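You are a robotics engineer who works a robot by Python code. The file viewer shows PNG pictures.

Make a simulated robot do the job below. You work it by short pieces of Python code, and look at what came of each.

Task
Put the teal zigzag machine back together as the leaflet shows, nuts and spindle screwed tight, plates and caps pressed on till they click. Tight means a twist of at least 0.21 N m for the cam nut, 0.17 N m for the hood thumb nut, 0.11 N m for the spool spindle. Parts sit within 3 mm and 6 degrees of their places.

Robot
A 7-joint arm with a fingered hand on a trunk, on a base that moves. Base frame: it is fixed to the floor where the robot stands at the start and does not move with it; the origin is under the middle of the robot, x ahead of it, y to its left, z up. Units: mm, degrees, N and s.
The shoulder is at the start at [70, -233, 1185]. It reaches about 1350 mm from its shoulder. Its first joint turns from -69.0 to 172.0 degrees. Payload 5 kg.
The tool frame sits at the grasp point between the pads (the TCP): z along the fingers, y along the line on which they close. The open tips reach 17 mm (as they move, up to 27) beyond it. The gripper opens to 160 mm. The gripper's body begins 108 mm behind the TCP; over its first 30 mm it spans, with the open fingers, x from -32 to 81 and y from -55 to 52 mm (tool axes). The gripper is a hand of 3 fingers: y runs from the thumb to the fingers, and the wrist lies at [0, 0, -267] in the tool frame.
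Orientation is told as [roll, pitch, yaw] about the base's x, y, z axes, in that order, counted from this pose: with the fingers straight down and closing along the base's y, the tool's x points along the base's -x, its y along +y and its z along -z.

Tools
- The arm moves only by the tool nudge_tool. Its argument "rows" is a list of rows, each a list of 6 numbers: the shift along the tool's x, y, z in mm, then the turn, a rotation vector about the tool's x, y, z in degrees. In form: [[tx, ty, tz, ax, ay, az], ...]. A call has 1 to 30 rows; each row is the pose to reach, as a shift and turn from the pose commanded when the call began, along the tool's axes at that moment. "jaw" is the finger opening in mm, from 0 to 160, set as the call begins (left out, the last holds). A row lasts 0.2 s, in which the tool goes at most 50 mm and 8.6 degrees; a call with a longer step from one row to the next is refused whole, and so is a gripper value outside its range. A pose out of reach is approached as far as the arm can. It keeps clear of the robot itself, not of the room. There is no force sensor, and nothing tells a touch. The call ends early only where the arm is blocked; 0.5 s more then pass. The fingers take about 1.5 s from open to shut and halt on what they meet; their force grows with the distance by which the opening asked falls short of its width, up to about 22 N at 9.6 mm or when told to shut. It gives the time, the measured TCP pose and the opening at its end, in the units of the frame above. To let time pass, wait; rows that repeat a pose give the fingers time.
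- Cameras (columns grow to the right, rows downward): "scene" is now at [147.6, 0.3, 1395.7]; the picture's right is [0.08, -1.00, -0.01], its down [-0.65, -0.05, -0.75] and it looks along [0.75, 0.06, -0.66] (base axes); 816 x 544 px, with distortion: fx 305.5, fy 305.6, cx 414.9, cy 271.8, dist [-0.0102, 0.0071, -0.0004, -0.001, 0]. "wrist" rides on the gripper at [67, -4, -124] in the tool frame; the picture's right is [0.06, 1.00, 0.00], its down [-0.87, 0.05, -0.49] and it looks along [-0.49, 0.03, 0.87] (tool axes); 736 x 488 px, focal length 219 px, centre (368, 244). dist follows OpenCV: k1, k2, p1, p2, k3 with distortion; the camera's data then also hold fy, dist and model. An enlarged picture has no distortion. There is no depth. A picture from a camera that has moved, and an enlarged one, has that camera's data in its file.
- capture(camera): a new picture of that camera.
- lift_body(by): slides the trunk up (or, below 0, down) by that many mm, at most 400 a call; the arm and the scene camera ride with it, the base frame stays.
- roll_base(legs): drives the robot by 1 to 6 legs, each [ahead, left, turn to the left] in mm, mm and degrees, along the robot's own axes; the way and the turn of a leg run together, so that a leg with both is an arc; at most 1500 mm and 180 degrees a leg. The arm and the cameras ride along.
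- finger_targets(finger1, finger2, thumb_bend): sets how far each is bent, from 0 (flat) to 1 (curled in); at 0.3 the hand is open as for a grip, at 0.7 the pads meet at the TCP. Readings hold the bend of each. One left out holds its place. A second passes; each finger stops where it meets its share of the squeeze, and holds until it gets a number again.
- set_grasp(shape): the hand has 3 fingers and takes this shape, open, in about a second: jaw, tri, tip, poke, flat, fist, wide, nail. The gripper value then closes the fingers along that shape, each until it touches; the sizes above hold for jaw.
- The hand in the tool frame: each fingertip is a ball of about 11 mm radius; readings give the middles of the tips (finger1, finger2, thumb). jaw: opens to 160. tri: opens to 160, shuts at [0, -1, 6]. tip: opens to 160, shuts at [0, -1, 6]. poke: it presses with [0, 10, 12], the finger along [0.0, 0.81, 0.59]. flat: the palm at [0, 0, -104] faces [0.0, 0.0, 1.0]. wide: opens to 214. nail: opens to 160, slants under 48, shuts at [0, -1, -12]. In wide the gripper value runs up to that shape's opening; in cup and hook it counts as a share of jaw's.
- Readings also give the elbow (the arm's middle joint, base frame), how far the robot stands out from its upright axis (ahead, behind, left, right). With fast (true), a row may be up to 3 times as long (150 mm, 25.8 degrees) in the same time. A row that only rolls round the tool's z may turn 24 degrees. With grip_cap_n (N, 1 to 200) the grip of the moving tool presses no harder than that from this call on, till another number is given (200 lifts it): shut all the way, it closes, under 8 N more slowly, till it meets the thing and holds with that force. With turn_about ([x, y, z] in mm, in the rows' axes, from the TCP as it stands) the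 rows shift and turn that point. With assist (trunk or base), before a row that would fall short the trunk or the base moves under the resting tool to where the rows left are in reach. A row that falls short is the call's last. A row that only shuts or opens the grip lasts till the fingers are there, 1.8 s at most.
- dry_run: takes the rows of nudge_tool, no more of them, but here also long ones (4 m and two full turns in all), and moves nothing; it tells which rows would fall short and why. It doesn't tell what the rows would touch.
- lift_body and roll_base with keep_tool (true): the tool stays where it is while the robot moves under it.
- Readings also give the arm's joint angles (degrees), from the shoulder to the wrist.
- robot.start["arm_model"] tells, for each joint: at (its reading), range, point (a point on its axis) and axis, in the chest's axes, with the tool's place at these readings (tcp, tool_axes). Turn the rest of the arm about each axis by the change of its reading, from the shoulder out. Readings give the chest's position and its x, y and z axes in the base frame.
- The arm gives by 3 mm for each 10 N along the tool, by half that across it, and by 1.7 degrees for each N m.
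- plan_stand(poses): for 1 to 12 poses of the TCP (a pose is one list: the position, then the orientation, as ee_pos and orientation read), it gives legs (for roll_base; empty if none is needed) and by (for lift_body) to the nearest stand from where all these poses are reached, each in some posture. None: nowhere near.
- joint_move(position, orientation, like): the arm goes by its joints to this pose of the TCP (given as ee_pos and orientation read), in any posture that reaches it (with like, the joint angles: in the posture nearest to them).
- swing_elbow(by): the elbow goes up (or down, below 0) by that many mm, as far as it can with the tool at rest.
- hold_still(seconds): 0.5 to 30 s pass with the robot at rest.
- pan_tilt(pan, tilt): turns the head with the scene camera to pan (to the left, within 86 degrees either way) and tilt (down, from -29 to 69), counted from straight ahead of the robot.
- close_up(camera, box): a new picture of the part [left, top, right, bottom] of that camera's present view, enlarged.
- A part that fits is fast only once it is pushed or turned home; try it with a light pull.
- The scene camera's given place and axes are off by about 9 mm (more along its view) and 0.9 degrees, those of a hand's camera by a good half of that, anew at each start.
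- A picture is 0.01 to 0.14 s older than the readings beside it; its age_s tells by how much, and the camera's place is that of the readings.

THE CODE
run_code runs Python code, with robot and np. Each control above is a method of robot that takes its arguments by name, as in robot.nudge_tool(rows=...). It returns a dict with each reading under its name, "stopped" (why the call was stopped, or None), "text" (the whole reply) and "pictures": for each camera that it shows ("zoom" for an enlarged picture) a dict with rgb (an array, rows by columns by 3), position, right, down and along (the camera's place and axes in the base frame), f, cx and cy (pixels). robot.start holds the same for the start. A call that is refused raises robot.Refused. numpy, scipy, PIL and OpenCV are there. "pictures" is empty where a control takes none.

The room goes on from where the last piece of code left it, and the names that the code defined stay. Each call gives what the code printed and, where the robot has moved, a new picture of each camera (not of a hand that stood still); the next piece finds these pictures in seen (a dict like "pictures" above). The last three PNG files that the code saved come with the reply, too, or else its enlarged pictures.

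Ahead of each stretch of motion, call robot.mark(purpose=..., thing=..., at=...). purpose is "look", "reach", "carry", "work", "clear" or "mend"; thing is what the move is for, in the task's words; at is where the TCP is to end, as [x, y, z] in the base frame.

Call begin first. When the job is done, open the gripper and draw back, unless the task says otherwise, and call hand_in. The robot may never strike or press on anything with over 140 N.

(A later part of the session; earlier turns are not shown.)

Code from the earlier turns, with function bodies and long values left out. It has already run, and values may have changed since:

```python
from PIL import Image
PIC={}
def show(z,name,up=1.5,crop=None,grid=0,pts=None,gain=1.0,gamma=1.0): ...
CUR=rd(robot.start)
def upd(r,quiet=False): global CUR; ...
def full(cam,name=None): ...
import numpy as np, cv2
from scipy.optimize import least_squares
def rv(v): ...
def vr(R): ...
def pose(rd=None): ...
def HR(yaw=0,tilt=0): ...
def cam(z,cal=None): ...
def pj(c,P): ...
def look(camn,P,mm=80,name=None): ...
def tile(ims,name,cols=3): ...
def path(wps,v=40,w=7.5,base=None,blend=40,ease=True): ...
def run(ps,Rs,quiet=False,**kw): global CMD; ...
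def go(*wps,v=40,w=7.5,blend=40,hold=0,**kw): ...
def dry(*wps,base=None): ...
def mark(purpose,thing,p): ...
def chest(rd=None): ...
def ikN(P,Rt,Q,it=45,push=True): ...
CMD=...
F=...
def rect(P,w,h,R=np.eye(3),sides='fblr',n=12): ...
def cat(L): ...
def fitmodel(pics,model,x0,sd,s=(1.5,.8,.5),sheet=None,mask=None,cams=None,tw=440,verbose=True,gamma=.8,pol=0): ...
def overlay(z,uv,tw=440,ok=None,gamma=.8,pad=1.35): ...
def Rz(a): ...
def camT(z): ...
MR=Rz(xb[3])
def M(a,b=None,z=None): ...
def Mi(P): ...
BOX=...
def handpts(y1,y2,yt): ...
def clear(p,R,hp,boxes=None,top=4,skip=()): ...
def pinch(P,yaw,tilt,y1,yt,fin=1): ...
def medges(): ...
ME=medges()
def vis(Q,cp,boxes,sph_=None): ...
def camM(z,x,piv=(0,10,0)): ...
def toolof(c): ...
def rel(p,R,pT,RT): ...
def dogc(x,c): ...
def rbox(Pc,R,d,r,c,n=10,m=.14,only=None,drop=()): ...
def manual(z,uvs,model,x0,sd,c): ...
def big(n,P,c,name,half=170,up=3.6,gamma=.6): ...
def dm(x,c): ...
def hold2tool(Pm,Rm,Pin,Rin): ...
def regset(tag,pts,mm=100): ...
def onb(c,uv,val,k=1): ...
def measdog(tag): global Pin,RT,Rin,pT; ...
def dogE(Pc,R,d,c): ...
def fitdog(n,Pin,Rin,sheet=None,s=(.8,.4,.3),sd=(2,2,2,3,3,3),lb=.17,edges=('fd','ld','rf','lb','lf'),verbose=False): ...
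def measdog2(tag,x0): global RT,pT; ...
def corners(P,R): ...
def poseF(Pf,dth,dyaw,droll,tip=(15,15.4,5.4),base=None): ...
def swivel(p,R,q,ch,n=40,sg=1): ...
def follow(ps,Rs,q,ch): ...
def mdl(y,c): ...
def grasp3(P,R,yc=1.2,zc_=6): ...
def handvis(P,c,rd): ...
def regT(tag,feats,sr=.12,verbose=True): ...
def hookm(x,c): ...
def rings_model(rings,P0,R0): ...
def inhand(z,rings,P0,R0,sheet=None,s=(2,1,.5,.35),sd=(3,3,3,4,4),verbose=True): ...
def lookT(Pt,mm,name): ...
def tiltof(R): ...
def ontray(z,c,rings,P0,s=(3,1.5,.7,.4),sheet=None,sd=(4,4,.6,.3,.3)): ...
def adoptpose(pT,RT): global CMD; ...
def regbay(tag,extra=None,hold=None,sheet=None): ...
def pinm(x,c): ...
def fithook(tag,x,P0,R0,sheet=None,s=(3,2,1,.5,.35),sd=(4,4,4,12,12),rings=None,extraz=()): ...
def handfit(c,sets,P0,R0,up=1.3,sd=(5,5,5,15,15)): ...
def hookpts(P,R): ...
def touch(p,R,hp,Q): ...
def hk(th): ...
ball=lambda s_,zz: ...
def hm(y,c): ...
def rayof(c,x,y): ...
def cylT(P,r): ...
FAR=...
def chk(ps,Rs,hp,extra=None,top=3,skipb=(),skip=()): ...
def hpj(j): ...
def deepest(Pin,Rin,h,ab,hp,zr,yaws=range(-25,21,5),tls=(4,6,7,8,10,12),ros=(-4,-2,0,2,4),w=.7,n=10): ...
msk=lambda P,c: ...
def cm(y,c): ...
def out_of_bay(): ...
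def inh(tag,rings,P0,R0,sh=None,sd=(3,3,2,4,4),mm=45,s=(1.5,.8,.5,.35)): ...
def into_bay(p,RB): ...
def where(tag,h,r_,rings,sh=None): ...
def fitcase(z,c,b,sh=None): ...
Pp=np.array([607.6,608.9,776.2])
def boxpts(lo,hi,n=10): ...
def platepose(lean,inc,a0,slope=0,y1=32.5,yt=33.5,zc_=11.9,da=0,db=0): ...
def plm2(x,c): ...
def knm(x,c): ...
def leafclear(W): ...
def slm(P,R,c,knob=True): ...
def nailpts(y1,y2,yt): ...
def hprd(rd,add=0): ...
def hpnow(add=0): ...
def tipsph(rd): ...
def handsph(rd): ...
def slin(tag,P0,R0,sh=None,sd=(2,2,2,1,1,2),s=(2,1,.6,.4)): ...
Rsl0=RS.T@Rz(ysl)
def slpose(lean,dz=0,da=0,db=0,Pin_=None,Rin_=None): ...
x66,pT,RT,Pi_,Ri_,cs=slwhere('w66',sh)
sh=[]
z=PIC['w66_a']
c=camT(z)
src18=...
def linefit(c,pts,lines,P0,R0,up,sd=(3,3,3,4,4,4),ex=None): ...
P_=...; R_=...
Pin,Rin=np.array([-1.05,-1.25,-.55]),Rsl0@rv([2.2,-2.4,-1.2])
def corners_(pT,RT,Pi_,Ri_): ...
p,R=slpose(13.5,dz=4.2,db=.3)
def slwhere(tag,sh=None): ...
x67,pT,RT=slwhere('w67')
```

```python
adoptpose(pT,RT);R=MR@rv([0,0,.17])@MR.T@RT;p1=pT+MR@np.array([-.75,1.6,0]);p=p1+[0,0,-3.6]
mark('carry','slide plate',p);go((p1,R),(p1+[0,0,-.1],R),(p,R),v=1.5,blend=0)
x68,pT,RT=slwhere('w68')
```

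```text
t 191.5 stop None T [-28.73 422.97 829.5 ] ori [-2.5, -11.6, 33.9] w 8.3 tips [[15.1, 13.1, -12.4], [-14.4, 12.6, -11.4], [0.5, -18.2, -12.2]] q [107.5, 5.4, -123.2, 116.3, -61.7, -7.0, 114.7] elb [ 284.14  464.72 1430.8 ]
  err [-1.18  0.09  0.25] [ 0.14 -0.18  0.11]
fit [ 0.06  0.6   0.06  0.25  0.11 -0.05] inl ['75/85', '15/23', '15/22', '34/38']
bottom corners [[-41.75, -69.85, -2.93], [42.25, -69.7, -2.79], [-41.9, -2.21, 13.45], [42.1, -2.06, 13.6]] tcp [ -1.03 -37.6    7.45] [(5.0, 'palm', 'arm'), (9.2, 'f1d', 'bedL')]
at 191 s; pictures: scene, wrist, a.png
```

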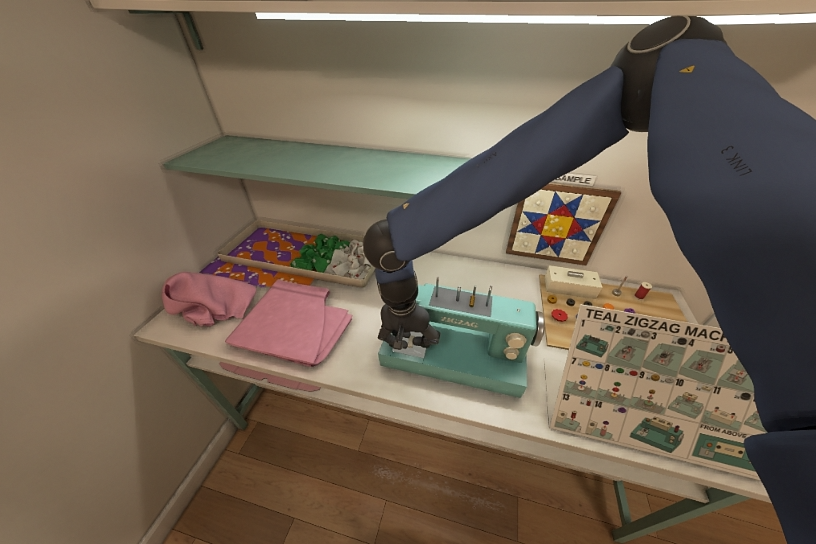

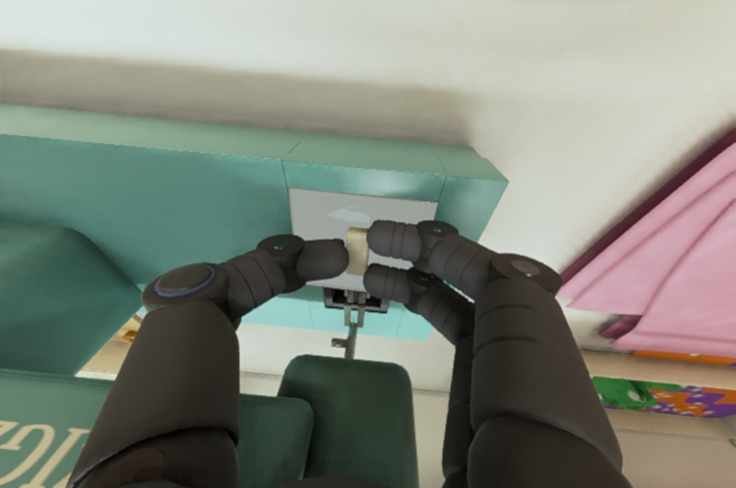

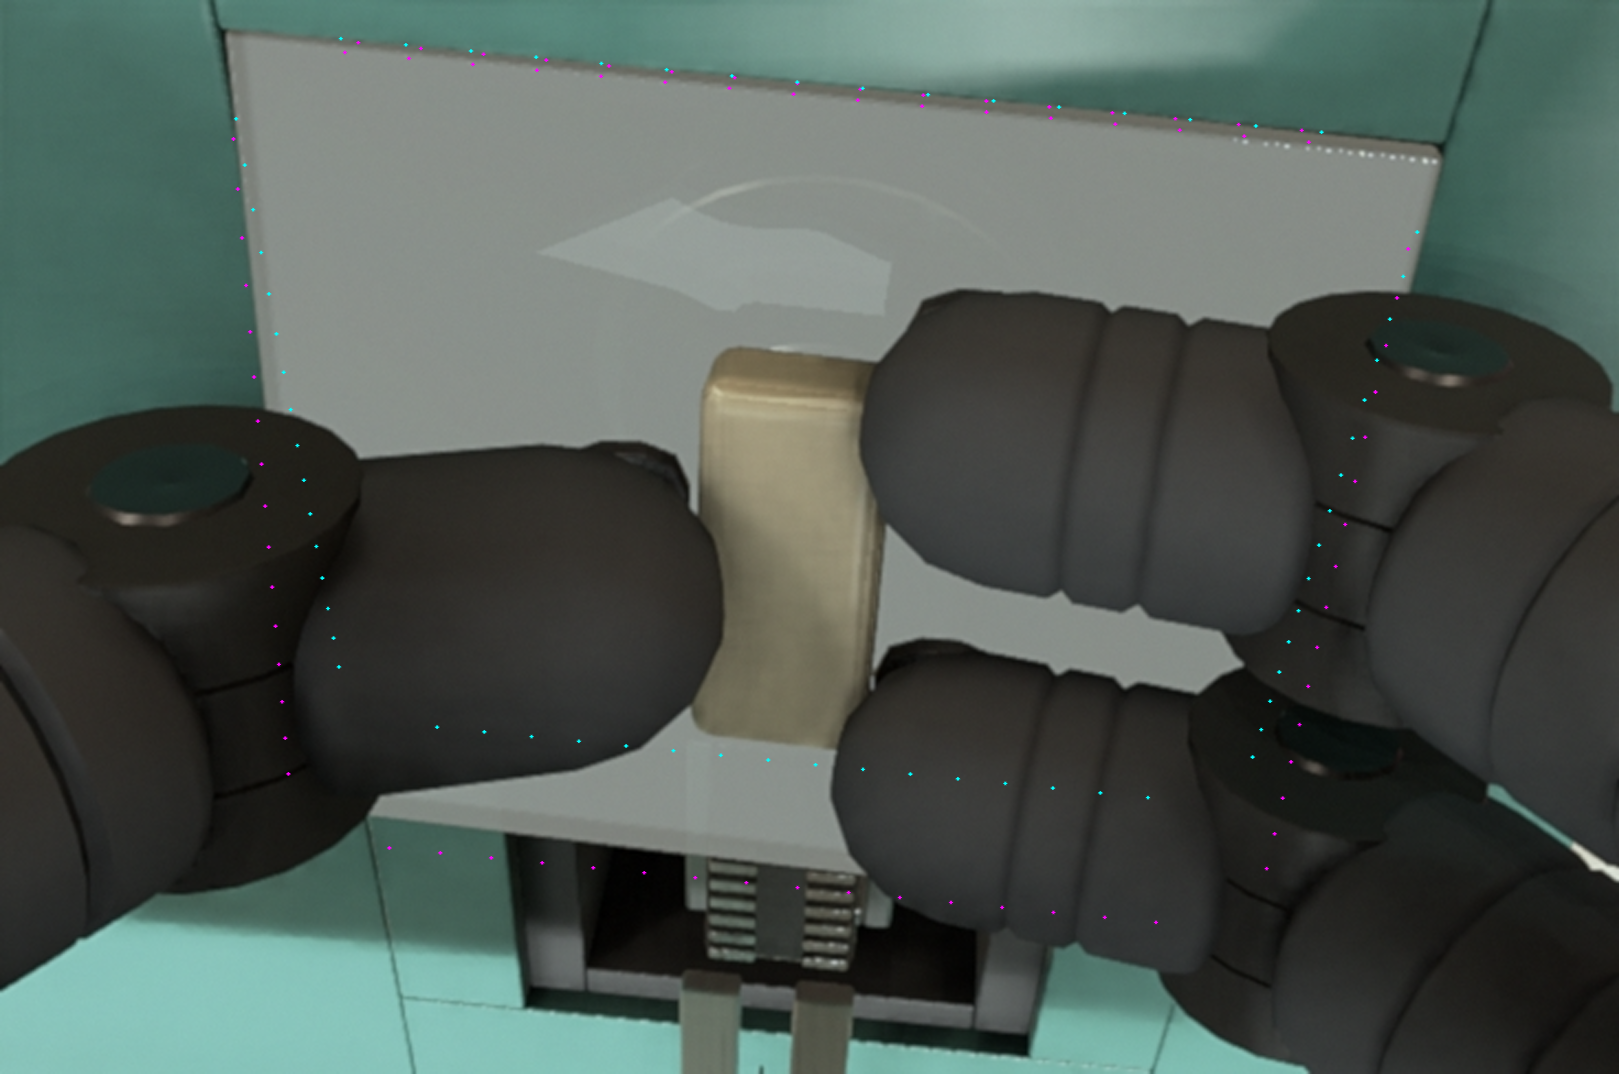

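```python
mark('clear','slide plate',CMD[0]);go((CMD[0],CMD[1]),jaw=20,hold=2)
Pin0_,Rin0_=Pin,Rin
p_,R_=pose();Pin,Rin=RT.T@(M((0,-35.7,0))-pT),RT.T@MR@Rz(90)
x69,pT,RT=slwhere('w69')
```

```text
t 193.0 stop None T [-28.83 422.8  829.5 ] ori [-2.5, -11.6, 33.9] w 19.1 tips [[14.5, 19.6, -11.6], [-15.6, 20.2, -11.6], [-0.1, -22.5, -13.3]] q [107.4, 5.4, -123.2, 116.3, -61.7, -7.0, 114.8] elb [ 286.22  463.91 1428.2 ]
  err [-1.28 -0.08  0.25] [ 0.14 -0.18  0.11]
fit [-0.03  0.7   0.27  0.11 -0.03  0.  ] inl ['116/128', '14/23', '13/22', '65/81']
bottom corners [[-42.14, -70.71, -3.4], [41.86, -70.77, -3.62], [-42.09, -1.11, -3.21], [41.91, -1.17, -3.43]] tcp [ -1.12 -37.87   7.03] [(5.5, 'palm', 'arm'), (7.6, 'f1d', 'bedL')]
at 193 s; pictures: scene, wrist, a.png
```

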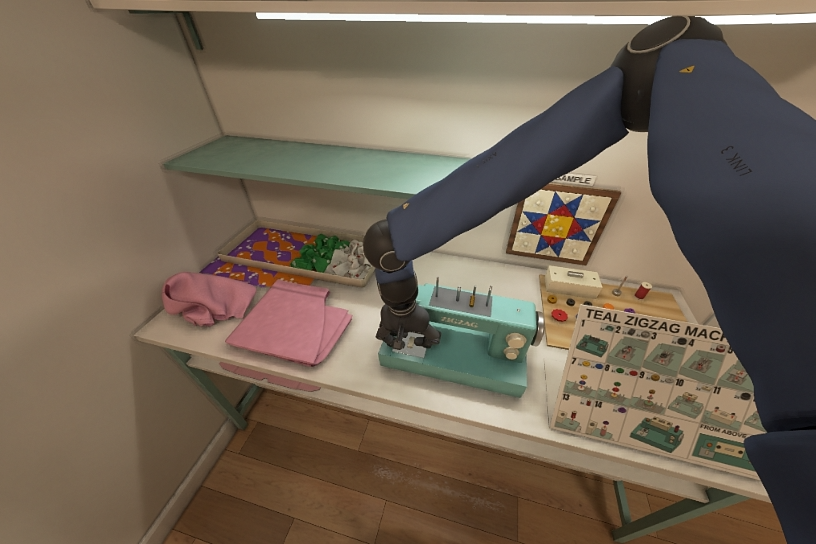

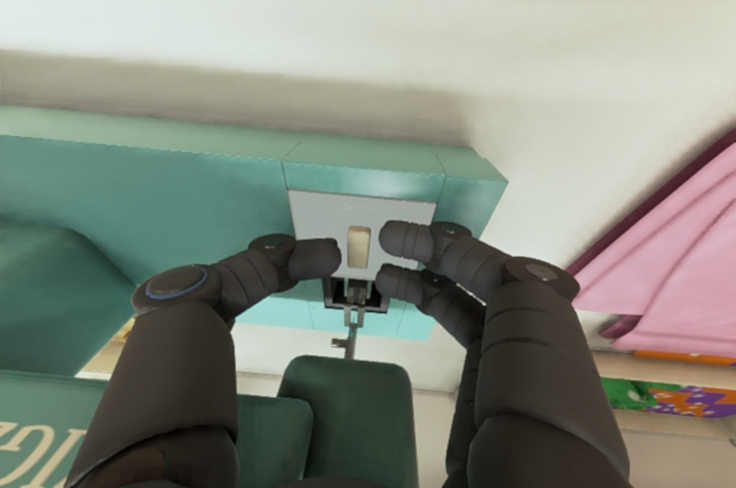

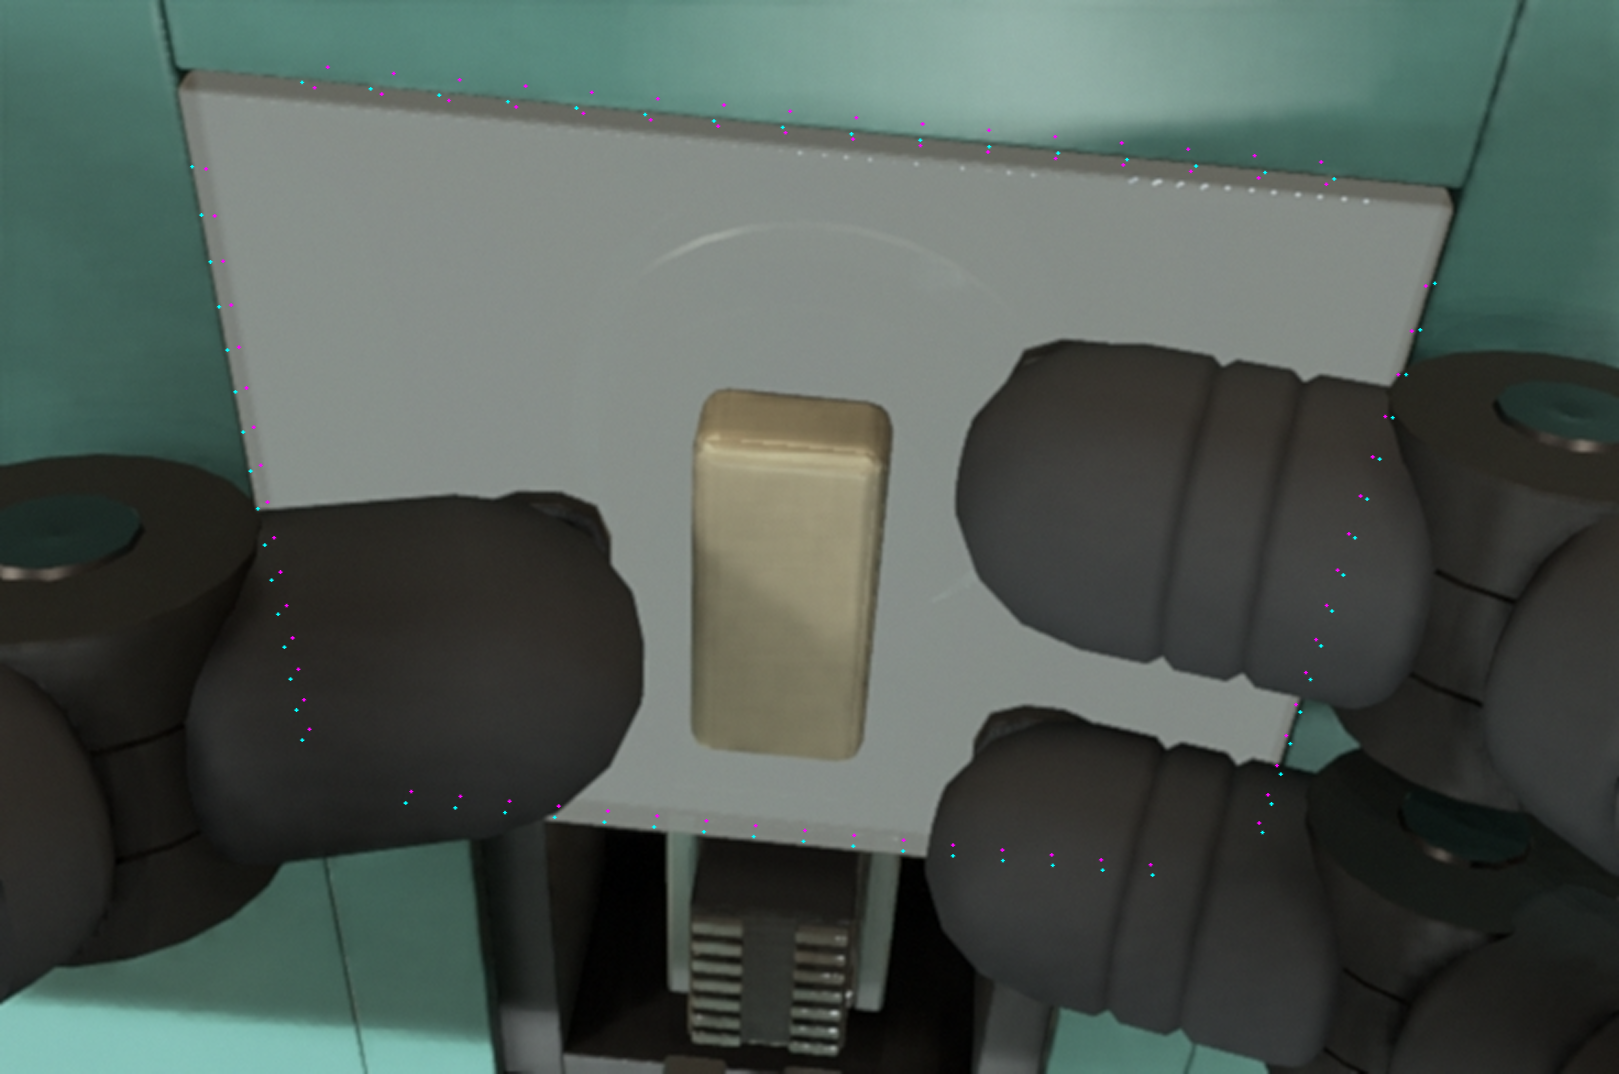

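```python
def slfit(tag,x,sh=None):
    z=PIC[tag];c=camM(z,x);S_=handsph(z['rd'])
    def m(y,c):
        P=M(y[:3]);R=MR@rv([y[3],y[4],90*0+y[5]])@Rz(90)
        return rect(P,69.6,84,R,'fbr',n=16)+rect(P+[0,0,0],69.6,84,R,'l',n=16)+rbox(P+R[:,2]*4,R,[31.5,13.6,8],1.5,c.setdefault('c2',dict(position=c['position'])),n=8,m=.18)
    return fitmodel([z],m,[0,-35.7,1,0,0,0],[.3,.4,1,.3,.3,.2],s=(1,.6,.4),cams=[c],sheet=sh,mask=lambda P,c:vis(Mi(P),Mi(c['position']),{},S_),tw=900)
slfit('w69_a',x69)
adoptpose(pT,RT);tp=np.array(CUR['fingertips']);th=Mi(pT+RT@tp[2]);print(th,Mi(pT+RT@tp[0]))
pc=pT+MR@(np.array([1.5,-35.7,22.1])-th);print(clear(pc-[0,0,6],RT,hpnow()))
mark('work','slide plate',pc-[0,0,8])
go((pT+[0,0,7],RT),(pc+[0,0,3],RT),(pc,RT),v=10,blend=4);go((pc-[0,0,8],RT),v=3,hold=1)
x70,pT,RT=slwhere('w70');sh=[];slfit('w70_a',x70,sh);print(Mi(pT+RT@np.array(CUR['fingertips'][2])),Mi(pT)-Mi(CMD[0]));tile(sh,'a.png')
```

```text
fit [  0.06 -35.88   1.24   0.22   0.39   0.37] inl ['79/81']
[ 20.86 -40.11  21.  ] [-20.83 -54.64  14.74]
[(-0.6, 'f1tip', 'bedL'), (0.3, 'f1d', 'bedL'), (1.0, 'palm', 'arm'), (3.5, 'f1m', 'bedL')]
t 194.2 stop None T [-47.94 427.62 829.5 ] ori [-2.5, -11.5, 33.9] w 19.5 tips [[14.5, 19.6, -11.6], [-15.6, 20.2, -11.6], [-0.1, -22.5, -13.3]] q [107.1, 4.0, -122.3, 114.2, -62.3, -5.9, 114.4] elb [ 273.22  464.16 1427.4 ]
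  err [-0.87  0.66  0.02] [ 0.15 -0.09  0.06]
t 195.9 stop None T [-46.72 427.7  826.7 ] ori [-2.6, -11.4, 33.9] w 21.2 tips [[14.5, 19.6, -11.6], [-15.6, 20.2, -11.6], [-0.1, -22.1, -14.9]] q [107.0, 3.7, -123.0, 113.8, -61.8, -5.9, 114.2] elb [ 264.92  464.21 1429.  ]
  err [0.35 0.73 5.22] [ 0.06 -0.2   0.04]
fit [-1.32 -0.06  0.26  0.31 -0.11  0.01] inl ['144/170', '19/36', '27/40', '71/82']
bottom corners [[-60.15, -65.65, -4.75], [23.85, -65.67, -4.65], [-60.14, 3.95, -4.91], [23.86, 3.93, -4.81]] tcp [-19.19 -32.74   5.67] [(-0.2, 'palm', 'arm'), (3.1, 'f1tip', 'bedL')]
fit [ -0.17 -35.93   0.59  -0.13   0.2    0.22] inl ['49/49']
[  2.26 -35.2   21.29] [1.28 0.73 5.55]
at 196 s; pictures: scene, wrist, a.png
```

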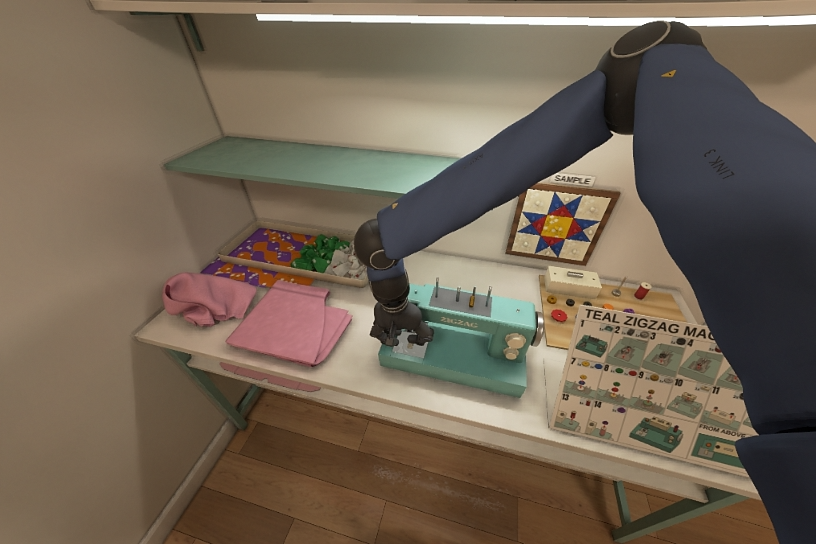

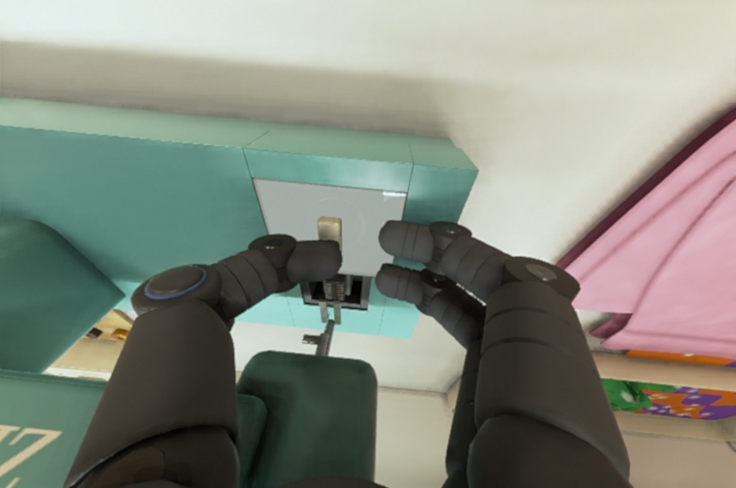

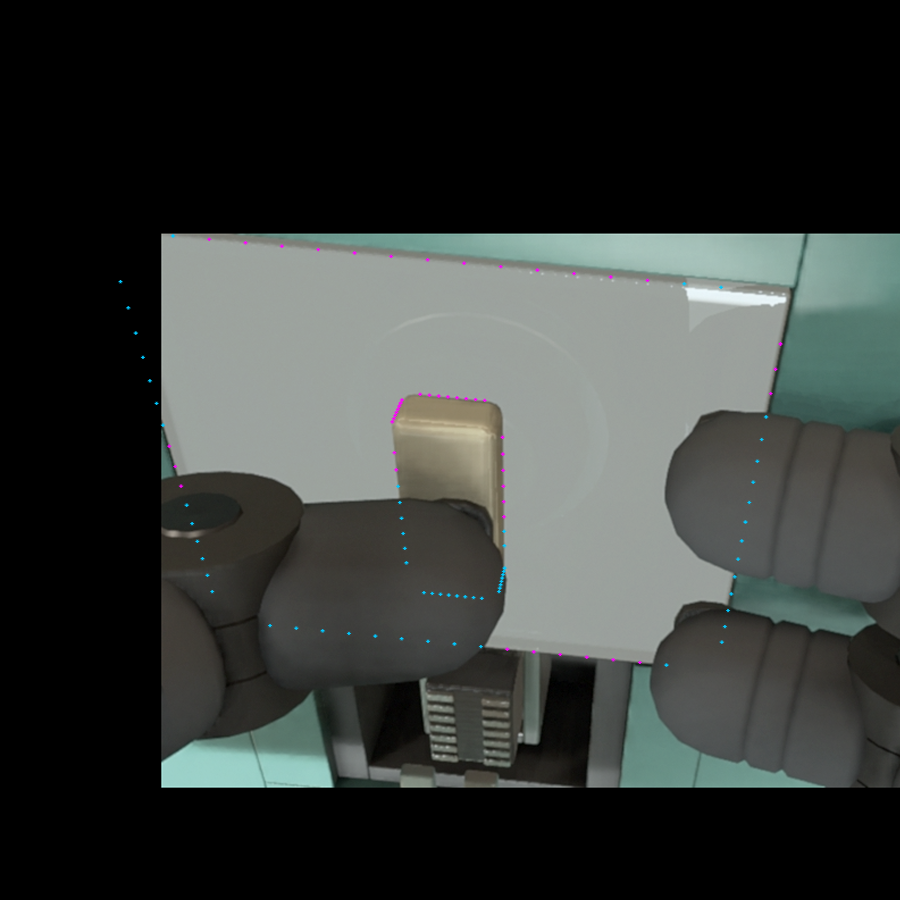

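```python
ims=[]
for P in((-42,-71,0),(42,-71,0)):
    z=look('wrist',M(P),30,None);c=camM(z,x70);ims.append(overlay(z,pj(c,M(np.array([[P[0]+d,-70.6,k] for d in(-7,7) for k in(0,1)]+[[P[0],-70.6,0]]))),600,pad=1.3))
z=look('scene',M((10,-25,110)),150,'s70_a');ims.append(cv2.resize(z['rgb'],(600,400)))
for k,P in(('w69_r0',(-42,-71,0)),('w69_r1',(42,-71,0))):
    z=PIC[k];c=camM(z,x69);ims.append(overlay(z,pj(c,M(np.array([[P[0]+d,-70.6,k] for d in(-7,7) for k in(0,1)]+[[P[0],-70.6,0]]))),600,pad=1.3))
tile(ims,'a.png')
```

```text
at 196 s; pictures: a.png
```

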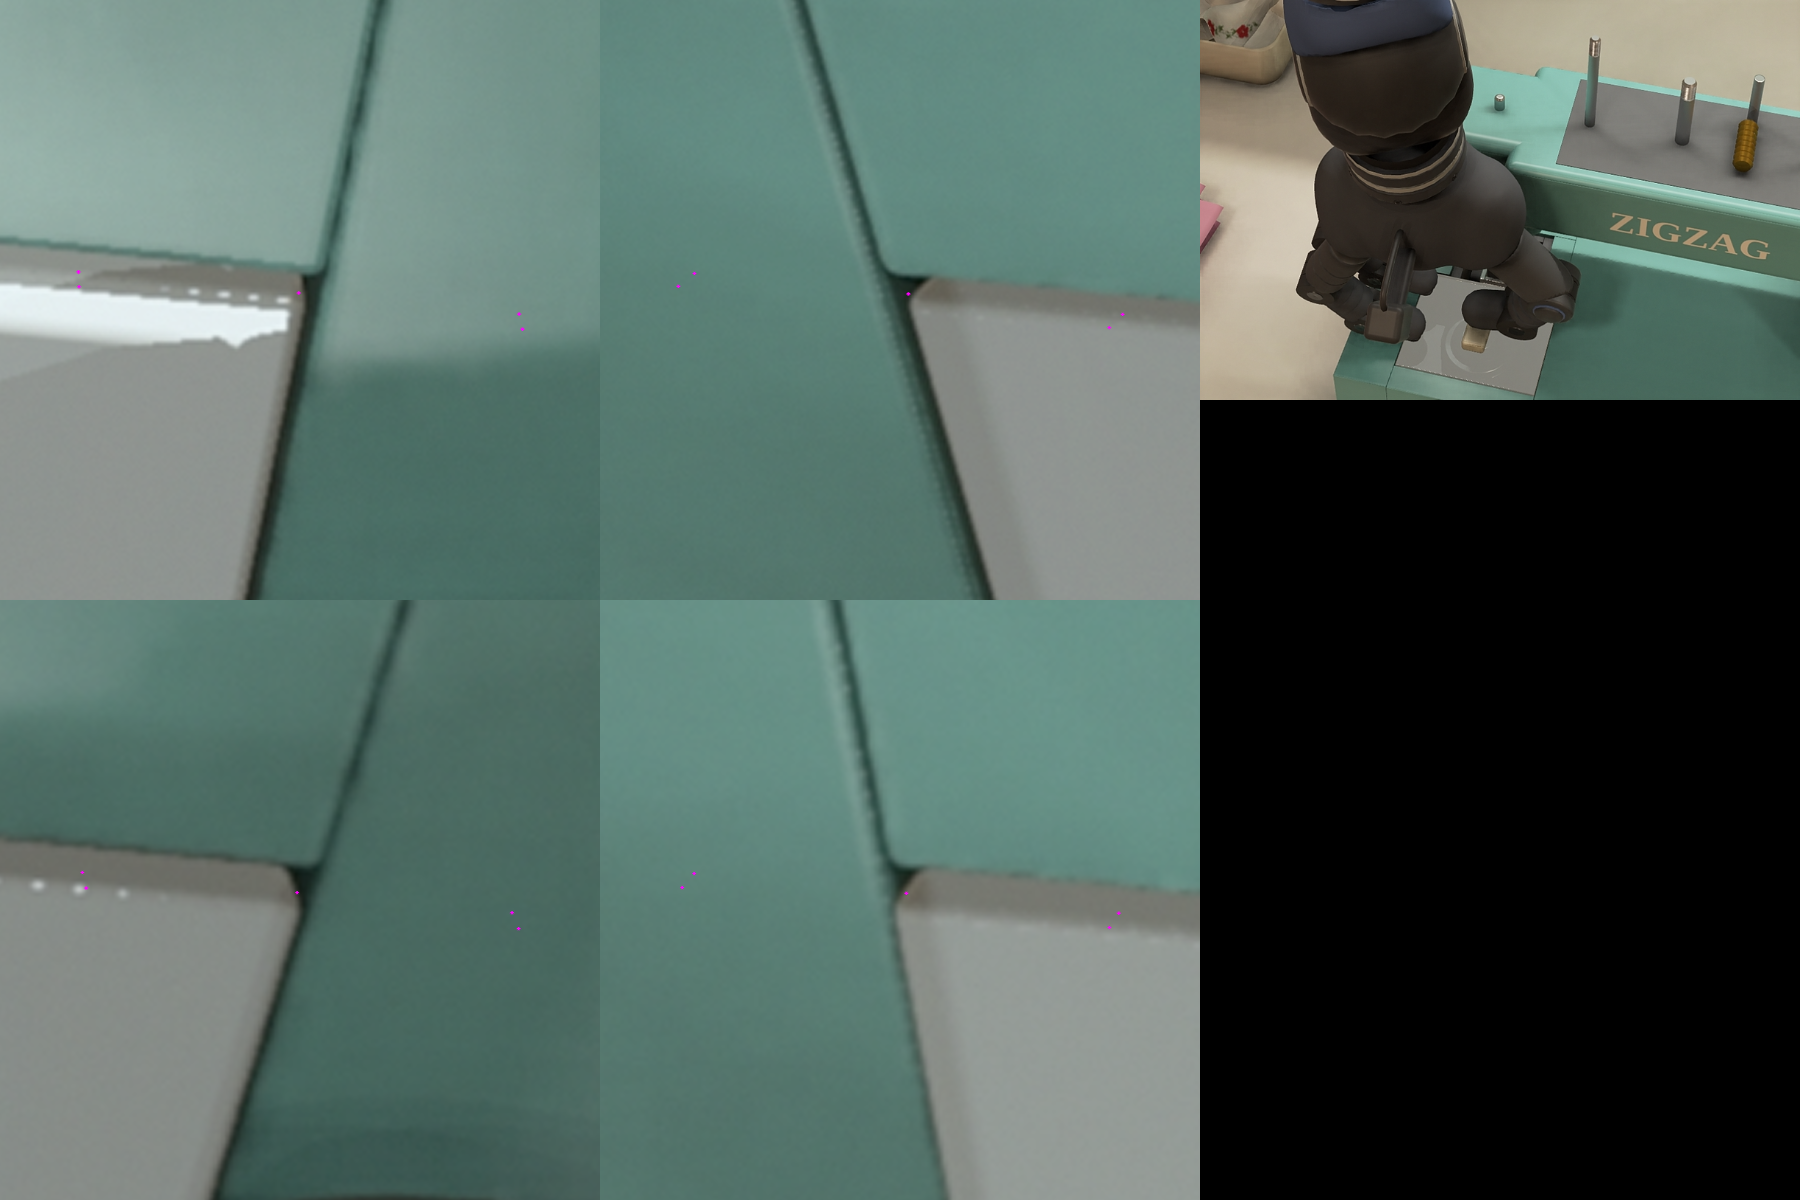

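```python
p0=CMD[0].copy();R=CMD[1];mark('work','slide plate',p0-[0,0,2.5]);go((p0-[0,0,2.5],R),hold=1)
mark('clear','slide plate',p0+[8,-12,36]);go((p0+[0,0,9],R),(p0+[8,-12,36],R),v=14,blend=4)
x71=regbay('w71',extra={'sl':([-42,-70,-3],[42,-1,0],0),'kn':([-7,-52,0],[7,-19,8],0)})
ims=[]
for P in((-42,-71,0),(42,-71,0)):
    z=look('wrist',M(P),30,None);c=camM(z,x71);ims.append(overlay(z,pj(c,M(np.array([[P[0]+d,-70.6,k] for d in(-7,7) for k in(0,1)]+[[P[0],-70.6,0]]))),600,pad=1.3))
look('wrist',M((0,-35,0)),125,'w71_a');slfit('w71_a',x71,ims);tile([cv2.resize(i,(600,600)) for i in ims],'a.png')
```

```text
t 196.4 stop None T [-46.41 427.62 827.  ] ori [-2.7, -11.4, 33.9] w 21.7 tips [[14.5, 19.6, -11.6], [-15.6, 20.2, -11.6], [-0.6, -20.7, -13.7]] q [106.9, 3.6, -122.9, 113.6, -61.9, -5.8, 114.2] elb [ 266.32  466.29 1428.7 ]
  err [0.66 0.66 8.02] [ 0.06 -0.29  0.02]
t 197.9 stop None T [-39.34 416.23 857.9 ] ori [-2.3, -11.5, 33.9] w 19.9 tips [[14.5, 19.6, -11.6], [-15.6, 20.2, -11.6], [-0.3, -21.9, -13.4]] q [109.7, 4.7, -121.1, 117.2, -62.8, -4.5, 116.4] elb [ 278.63  459.77 1452.2 ]
  err [-0.27  1.26  0.42] [0.15 0.1  0.1 ]
fit [-1.4   1.29  0.07  0.81 -0.28 -0.03] inl ['132/155', '27/34', '29/42', '38/62']
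fit [ -0.2  -36.45   1.69  -0.37   0.02  -0.01] inl ['84/91']
at 198 s; pictures: scene, wrist, a.png
```

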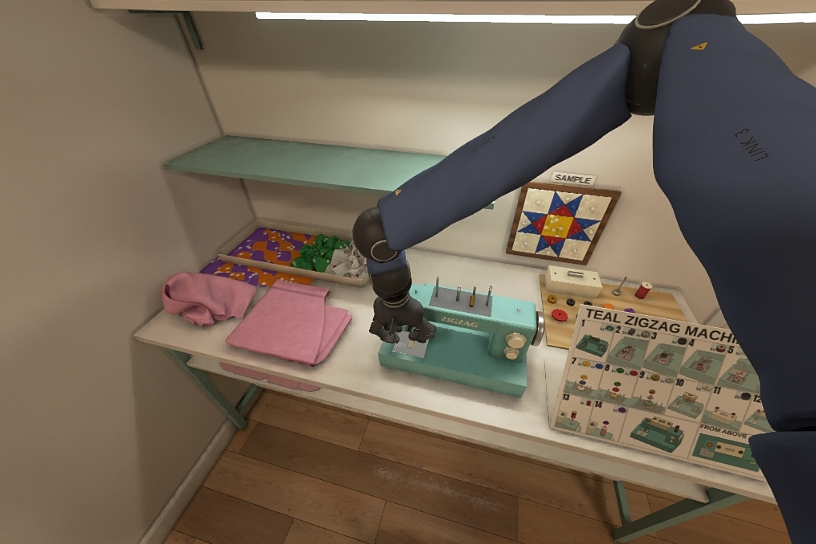

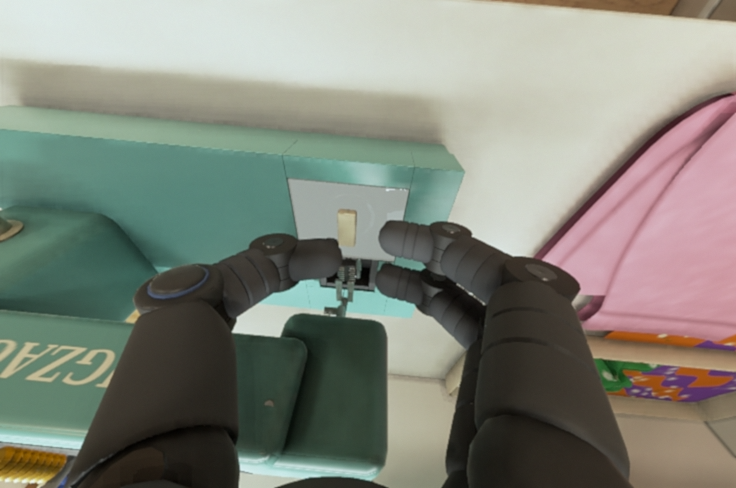

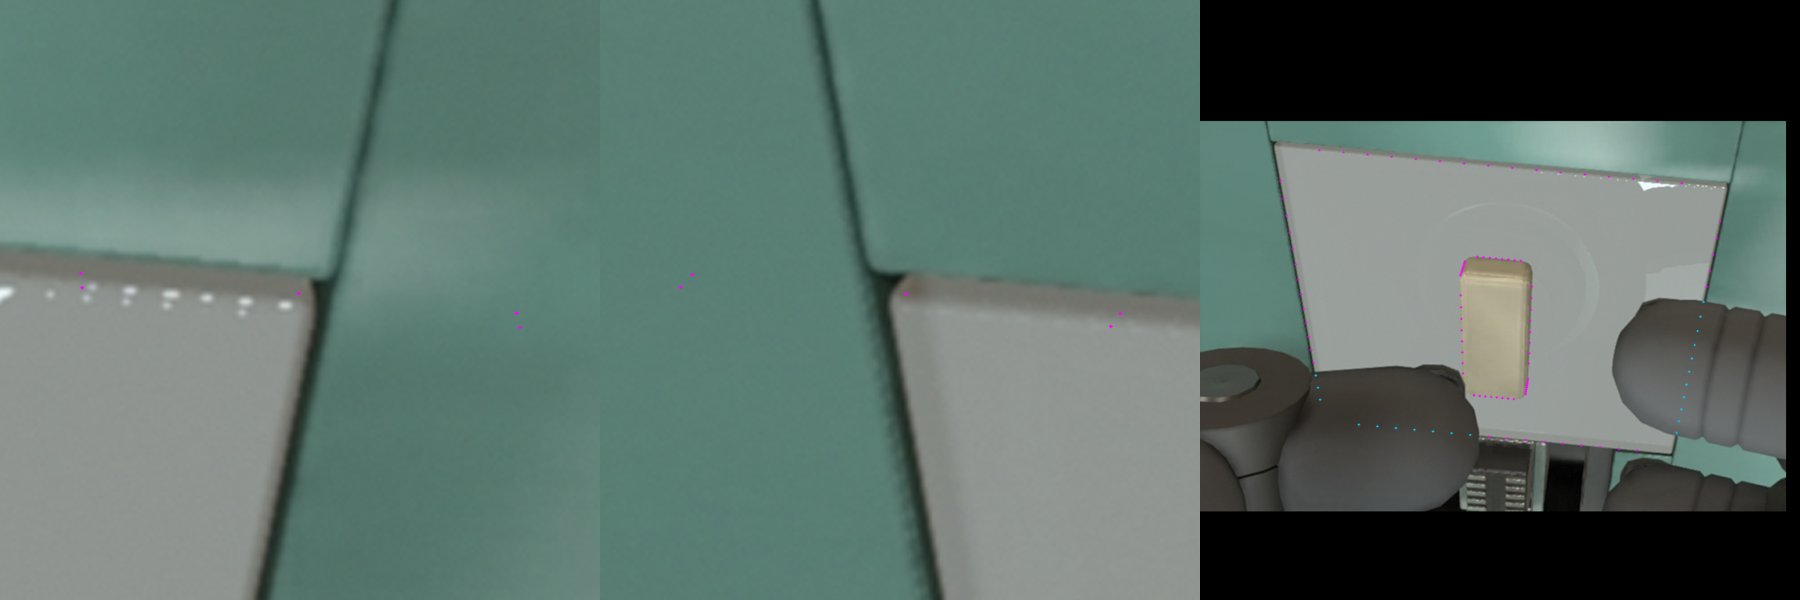

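```python
BOX['slide']=([-42.2,-70.8,-3],[42.2,-.6,0],0);BOX['knob']=([-7,-51.7,0],[7,-19.7,8],0)
def nppose(lean,inc,y1=37.5,yt=38.5,off=5.0,dz=0,da=0,db=0,b0=0):
    Rp=MR@rv([inc,0,0]);E=M((da,.55+3*np.sin(np.radians(inc))*.5+db,-2.4+dz));Pc=E+Rp@np.array([0,22.75,3]);m=Pc+Rp@np.array([0,b0,off])
    p,R=pinch(m,.99,lean,y1,yt);return p,R,Pc,Rp
for lean in(36,40,44,48):
    for y1 in(33,37.5,42):
        o=[]
        for y2 in(44,70):
            yt=76-y1;hp=handpts(y1,y2,yt);hp[0][:,3]-=.4;p,R,Pc,Rp=nppose(lean,19,y1,yt);o.append([c for c in clear(p,R,hp,top=8) if c[1] not in('f1tip','thtip')][:3])
        print(lean,y1,o)
print(Mi(Pc),Mi(p+R@np.array([15,42,6.])))
ch=chest()
for lean in(15,20,25,30):
    p,R=pinch(Pp+[0,0,5],182.5,lean,37.5,38.5)
    Q,e,m,ps_=ikN((ch[1].T@(p-ch[0]))[None],(ch[1].T@R)[None],np.array([[100,45,-125,70,-60,20,-150.]]),it=80);W=ps_[0]@ch[1].T+ch[0];print(lean,np.round(Q[0]),e.round(1),m.round(),np.round(W[[3,5]]).tolist(),round(leafclear(W)))
for lean in(40,45):
    p,R,_,_=nppose(lean,19)
    Q,e,m,ps_=ikN((ch[1].T@(p-ch[0]))[None],(ch[1].T@R)[None],np.array([CUR['joint angles']]),it=80);W=ps_[0]@ch[1].T+ch[0];print(lean,np.round(Q[0]),e.round(1),m.round(),np.round(W[[3,5]]).tolist())
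Image.fromarray(np.zeros((8,8,3),np.uint8)).save('a.png')
```

```text
36 33 [[(-6.6, 'f2p', 'head'), (-5.6, 'thp', 'arm'), (-1.6, 'palm', 'arm')], [(-5.6, 'f2p', 'head'), (-5.6, 'thp', 'arm'), (-1.6, 'palm', 'arm')]]
36 37.5 [[(-9.8, 'f2p', 'head'), (-4.8, 'thp', 'arm'), (-2.4, 'palm', 'arm')], [(-8.9, 'f2p', 'head'), (-4.8, 'thp', 'arm'), (-2.4, 'palm', 'arm')]]
36 42 [[(-13.1, 'f2p', 'head'), (-4.0, 'thp', 'arm'), (-2.8, 'palm', 'arm')], [(-11.7, 'f2p', 'head'), (-4.0, 'thp', 'arm'), (-2.8, 'palm', 'arm')]]
40 33 [[(-2.8, 'f2p', 'head'), (0.5, 'thp', 'arm'), (4.3, 'thd', 'stR')], [(-1.3, 'f2p', 'head'), (0.5, 'thp', 'arm'), (4.3, 'thd', 'stR')]]
40 37.5 [[(-6.3, 'f2p', 'head'), (1.2, 'thp', 'arm'), (4.2, 'thd', 'stR')], [(-4.9, 'f2p', 'head'), (1.2, 'thp', 'arm'), (4.2, 'thd', 'stR')]]
40 42 [[(-9.4, 'f2p', 'head'), (-0.0, 'f2m', 'head'), (2.0, 'thp', 'arm')], [(-7.7, 'f2p', 'head'), (2.0, 'thp', 'arm'), (4.1, 'thd', 'stR')]]
44 33 [[(0.7, 'f2p', 'head'), (4.1, 'thd', 'stR'), (5.5, 'f1d', 'bedL')], [(2.3, 'f2p', 'head'), (4.1, 'thd', 'stR'), (5.5, 'f1d', 'bedL')]]
44 37.5 [[(-3.1, 'f2p', 'head'), (4.0, 'thd', 'stR'), (4.4, 'f2m', 'head')], [(-1.1, 'f2p', 'head'), (4.0, 'thd', 'stR'), (5.5, 'f1d', 'stL')]]
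44 42 [[(-6.5, 'f2p', 'head'), (0.1, 'f2m', 'head'), (3.9, 'thd', 'stR')], [(-4.5, 'f2p', 'head'), (3.9, 'thd', 'stR'), (4.4, 'f2m', 'head')]]
48 33 [[(3.4, 'f2p', 'head'), (3.9, 'thd', 'stR'), (5.3, 'f1d', 'bedL')], [(3.9, 'thd', 'stR'), (5.3, 'f1d', 'bedL'), (5.5, 'f2p', 'head')]]
48 37.5 [[(-0.1, 'f2p', 'head'), (3.8, 'thd', 'bedR'), (4.5, 'f2m', 'head')], [(2.3, 'f2p', 'head'), (3.8, 'thd', 'bedR'), (5.3, 'f1d', 'stL')]]
48 42 [[(-4.0, 'f2p', 'head'), (0.2, 'f2m', 'head'), (3.7, 'thd', 'bedR')], [(-1.4, 'f2p', 'head'), (3.7, 'thd', 'bedR'), (4.4, 'f2m', 'head')]]
[ 0.   21.57  7.84] [-38.24  19.91  12.6 ]
15 [ 104.   55. -132.   83.  -73.   18. -137.] [0.] [11.] [[733.0, 341.0, 1337.0], [597.0, 672.0, 1046.0]] 142
20 [ 103.   51. -135.   78.  -76.   24. -140.] [0.] [8.] [[704.0, 366.0, 1339.0], [596.0, 694.0, 1039.0]] 154
25 [ 102.   47. -138.   73.  -78.   30. -143.] [0.] [6.] [[671.0, 390.0, 1337.0], [595.0, 717.0, 1031.0]] 166
30 [ 100.   42. -142.   67.  -81.   37. -148.] [0.] [3.] [[635.0, 414.0, 1330.0], [594.0, 738.0, 1020.0]] 174
40 [ 109.   -3. -131.  121.  -69.  -36.  144.] [0.] [15.] [[200.0, 448.0, 1438.0], [-17.0, 312.0, 1047.0]]
45 [ 109.   -8. -134.  122.  -73.  -39.  152.] [0.] [11.] [[156.0, 434.0, 1437.0], [-16.0, 294.0, 1031.0]]
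at 198 s; pictures: a.png
```

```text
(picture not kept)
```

```python
def nppose(lean,inc,y1,yt,side=0,off=5.0,dz=0,da=0,db=0):
    Rp=MR@rv([inc,0,0]);E=M((da,.55+3*np.sin(np.radians(inc))*.5+db,-2.4+dz));Pc=E+Rp@np.array([0,22.75,3]);m=Pc+Rp@np.array([0,0,off])
    p,R=pinch(m,.99,lean,y1,yt);Q=MR@rv([0,-side,0])@MR.T;o=E+MR@np.array([-28.2,0,0])
    return o+Q@(p-o),Q@R,o+Q@(Pc-o),Q@Rp
for lean in(43,46):
    for y1 in(22,27,32):
      for side in(0,3):
        o=[]
        for y2 in(44,60,90):
            yt=76-y1;hp=handpts(y1,y2,yt);hp[0][:,3]-=.4;p,R,Pc,Rp=nppose(lean,19,y1,yt,side);o.append([c for c in clear(p,R,hp,top=8) if c[2] in('head','arm','bars','clamp','foot') or c[1] in('cam','thm','f1m')][:2])
        print(lean,y1,side,o)
Image.fromarray(np.zeros((8,8,3),np.uint8)).save('a.png')
```

```text
43 22 0 [[(3.1, 'thp', 'arm'), (7.7, 'thm', 'head')], [(3.1, 'thp', 'arm'), (7.7, 'thm', 'head')], [(3.1, 'thp', 'arm'), (7.7, 'thm', 'head')]]
43 22 3 [[(1.2, 'thp', 'arm'), (3.8, 'thm', 'head')], [(1.2, 'thp', 'arm'), (3.8, 'thm', 'head')], [(1.2, 'thp', 'arm'), (3.8, 'thm', 'head')]]
43 27 0 [[(4.0, 'thp', 'arm'), (4.4, 'f2p', 'head')], [(4.0, 'thp', 'arm'), (5.3, 'f2p', 'head')], [(4.0, 'thp', 'arm'), (6.7, 'f2p', 'head')]]
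43 27 3 [[(1.9, 'thp', 'arm'), (7.0, 'thm', 'head')], [(1.9, 'thp', 'arm'), (7.0, 'thm', 'head')], [(1.9, 'thp', 'arm'), (7.0, 'thm', 'head')]]
43 32 0 [[(0.5, 'f2p', 'head'), (4.8, 'thp', 'arm')], [(1.4, 'f2p', 'head'), (4.8, 'thp', 'arm')], [(3.1, 'f2p', 'head'), (4.8, 'thp', 'arm')]]
43 32 3 [[(2.7, 'thp', 'arm'), (5.1, 'f2p', 'head')], [(2.7, 'thp', 'arm'), (6.0, 'f2p', 'head')], [(2.7, 'thp', 'arm'), (7.7, 'f2p', 'head')]]
46 22 0 [[(7.7, 'thp', 'arm'), (10.1, 'thm', 'head')], [(7.7, 'thp', 'arm'), (10.1, 'thm', 'head')], [(7.7, 'thp', 'arm'), (10.1, 'thm', 'head')]]
46 22 3 [[(5.4, 'thp', 'arm'), (6.1, 'thm', 'head')], [(5.4, 'thp', 'arm'), (6.1, 'thm', 'head')], [(5.4, 'thp', 'arm'), (6.1, 'thm', 'head')]]
46 27 0 [[(6.9, 'f2p', 'head'), (8.5, 'thp', 'arm')], [(7.9, 'f2p', 'head'), (8.5, 'thp', 'arm')], [(8.5, 'thp', 'arm'), (9.6, 'f2p', 'head')]]
46 27 3 [[(6.1, 'thp', 'arm'), (9.1, 'thm', 'head')], [(6.1, 'thp', 'arm'), (9.1, 'thm', 'head')], [(6.1, 'thp', 'arm'), (9.1, 'thm', 'head')]]
46 32 0 [[(2.8, 'f2p', 'head'), (9.3, 'thp', 'arm')], [(4.0, 'f2p', 'head'), (9.3, 'thp', 'arm')], [(6.2, 'f2p', 'head'), (9.3, 'thp', 'arm')]]
46 32 3 [[(6.8, 'thp', 'arm'), (7.3, 'f2p', 'head')], [(6.8, 'thp', 'arm'), (8.5, 'f2p', 'head')], [(6.8, 'thp', 'arm'), (10.3, 'f2p', 'head')]]
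at 198 s; pictures: a.png
```

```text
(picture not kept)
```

```python
Y1,YT,LP=24,52,26
pn,Rn=pinch(Pp+[0,0,5],182.5,LP,Y1,YT);hp=handpts(30,55,56)
adoptpose(*pose())
wps=[(CMD[0]+[5,-30,70],HR(5,10)),(M((10,-85,200)),HR(25,8)),(M((110,-50,265)),HR(60,3)),(np.array([330,590,1085]),HR(115,3)),(np.array([540,650,1000]),HR(165,15)),(pn+[0,25,110],Rn),(pn+[0,6,32],Rn)]
ps,Rs=path(wps,45,8,blend=25);print(len(ps),chk(ps,Rs,hp,top=6));r=dry(*(wps+[(pn,Rn)]))
print(clear(pn,Rn,hp,{'gear':cylT(F['gear'][0],29),'yel':cylT(F['yellow'][0],25),**FAR},top=6))
mark('reach','needle plate',pn)
upd(robot.finger_targets(finger1=.605,finger2=.48,thumb_bend=.48))
Image.fromarray(np.zeros((8,8,3),np.uint8)).save('a.png')
```

```text
28 [(17.2, 'thm', 'arm', 1), (27.1, 'f1tip', 'slide', 1), (31.1, 'f1d', 'bedL', 1), (32.2, 'thtip', 'tray', 28), (36.1, 'f2tip', 'head', 1), (49.6, 'thtip', 'postR', 10)]
every row is in reach
fingertips at the last pose, as now bent (base frame): [[861.0, -223.0, 799.0], [837.0, -234.0, 812.0], [832.0, -190.0, 802.0]]
[(0.2, 'thtip', 'tray'), (2.3, 'f1tip', 'tray'), (4.4, 'thd', 'tray'), (6.4, 'f1d', 'tray'), (17.5, 'f2tip', 'tray'), (20.0, 'thm', 'tray')]
t 199.1 stop None T [-39.36 416.   858.1 ] ori [-2.3, -11.4, 33.9] w 40.4 tips [[15.5, 14.2, -9.6], [-15.3, 31.3, -6.8], [0.5, -38.2, -6.1]] q [109.7, 4.7, -121.1, 117.2, -62.8, -4.4, 116.4] elb [ 278.63  459.77 1452.2 ]
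at 199 s; pictures: scene, wrist, a.png
```

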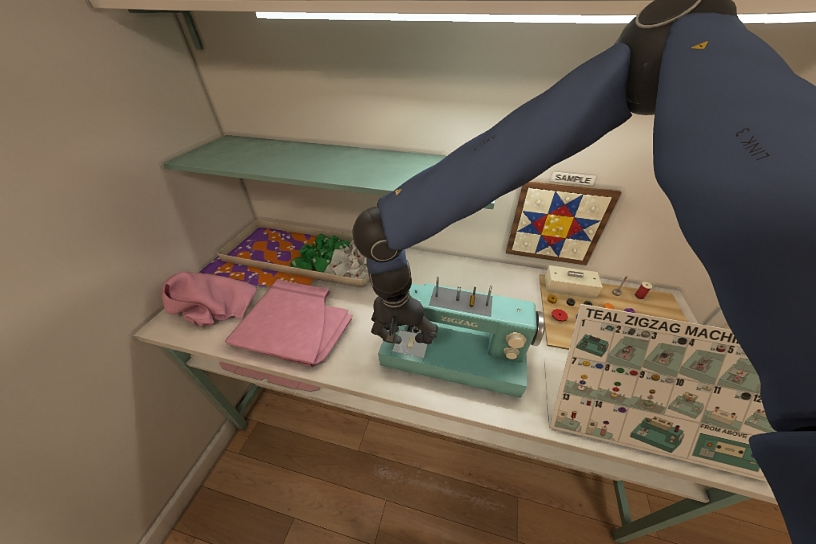

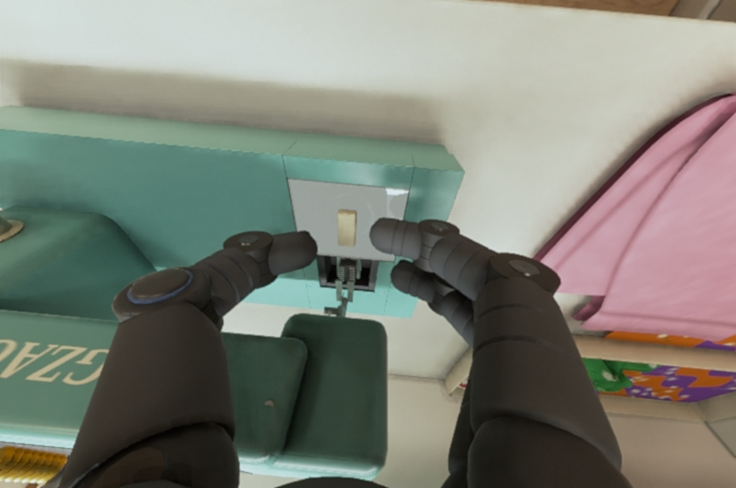

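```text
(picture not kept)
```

```python
print(CUR['bend'],CUR['shape']);print(PIC['w62']['rd']['bend'],PIC['w62']['rd']['fingertips'],PIC['w66']['rd']['bend'],PIC['w66']['rd']['fingertips'],PIC['w69']['rd']['bend'],PIC['w69']['rd']['fingertips'])
z=full('wrist');print(z['rd']['bend'],z['rd']['fingertips'],z['rd']['time_s']);Image.fromarray(np.zeros((8,8,3),np.uint8)).save('a.png')
```

```text
[0.72, 0.63, 0.46] fingers
[0.69, 0.69, 0.54] [[16.2, 24.2, -12.0], [-15.4, 22.7, -12.2], [0.5, -25.8, -14.1]] [0.73, 0.74, 0.58] [[14.4, 14.9, -12.2], [-14.7, 12.9, -12.2], [0.0, -18.0, -14.5]] [0.71, 0.7, 0.56] [[14.5, 19.6, -11.6], [-15.6, 20.2, -11.6], [-0.1, -22.5, -13.3]]
[0.72, 0.63, 0.46] [[15.5, 14.2, -9.6], [-15.3, 31.3, -6.8], [0.5, -38.2, -6.1]] 199.1
at 199 s; pictures: a.png
```

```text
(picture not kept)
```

```python
run(ps,Rs,grip_cap_n=4)
print(CUR['bend'])
fx=regT('w72',[k for k in F if k!='bobbin']);pT,RT=toolof(fx('w72'));print(pT,CMD[0],vr(RT@CMD[1].T))
src19='''
def npm(P,R,c):
    "needle plate: P centre of the top face"
    return rbox(P-R[:,2]*1.5,R,[56.4,45.5,3],.25,c.setdefault('c1',dict(position=c['position'])),n=14,m=.06)+rect(P,18,24,R,n=8)
'''
exec(src19);open('lib19.py','w').write(src19)
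z=look('wrist',Pp,100,'w72_a');c=fx(z);S_=handsph(CUR);sh=[]
y=fitmodel([z],lambda y,c:npm(y[:3],Rz(y[3]),c),[607.6,608.9,776.2,2.5],[2,2,1,2],s=(2,1,.6,.4),cams=[c],sheet=sh,mask=lambda P,c:vis(Mi(P),Mi(c['position']),{},S_),tw=900);tile(sh,'a.png')
```

```text
t 205.3 stop None T [619.73 605.44 823.8 ] ori [6.5, -25.4, -158.2] w 72.1 tips [[14.5, 30.0, 6.3], [-14.4, 52.9, 6.0], [-0.2, -56.2, 5.1]] q [107.9, 45.4, -145.3, 74.5, -77.3, 35.2, -143.6] elb [ 666.22  390.16 1379.3 ]
  err [ 0.18 -3.3   1.32] [-0.15  0.1   0.02]
[0.6, 0.49, 0.48]
regT [ 0.1   1.42  0.14  0.02 -0.14  0.06] [('green', 0.5), ('gear', 0.6), ('yellow', 0.3), ('washer', 0.4)]
[620.61 606.9  823.39] [619.55 608.74 822.48] [-0.14 -0.11  0.03]
fit [606.83 607.54 777.23   2.25] inl ['101/112']
at 205 s; pictures: scene, wrist, a.png
```

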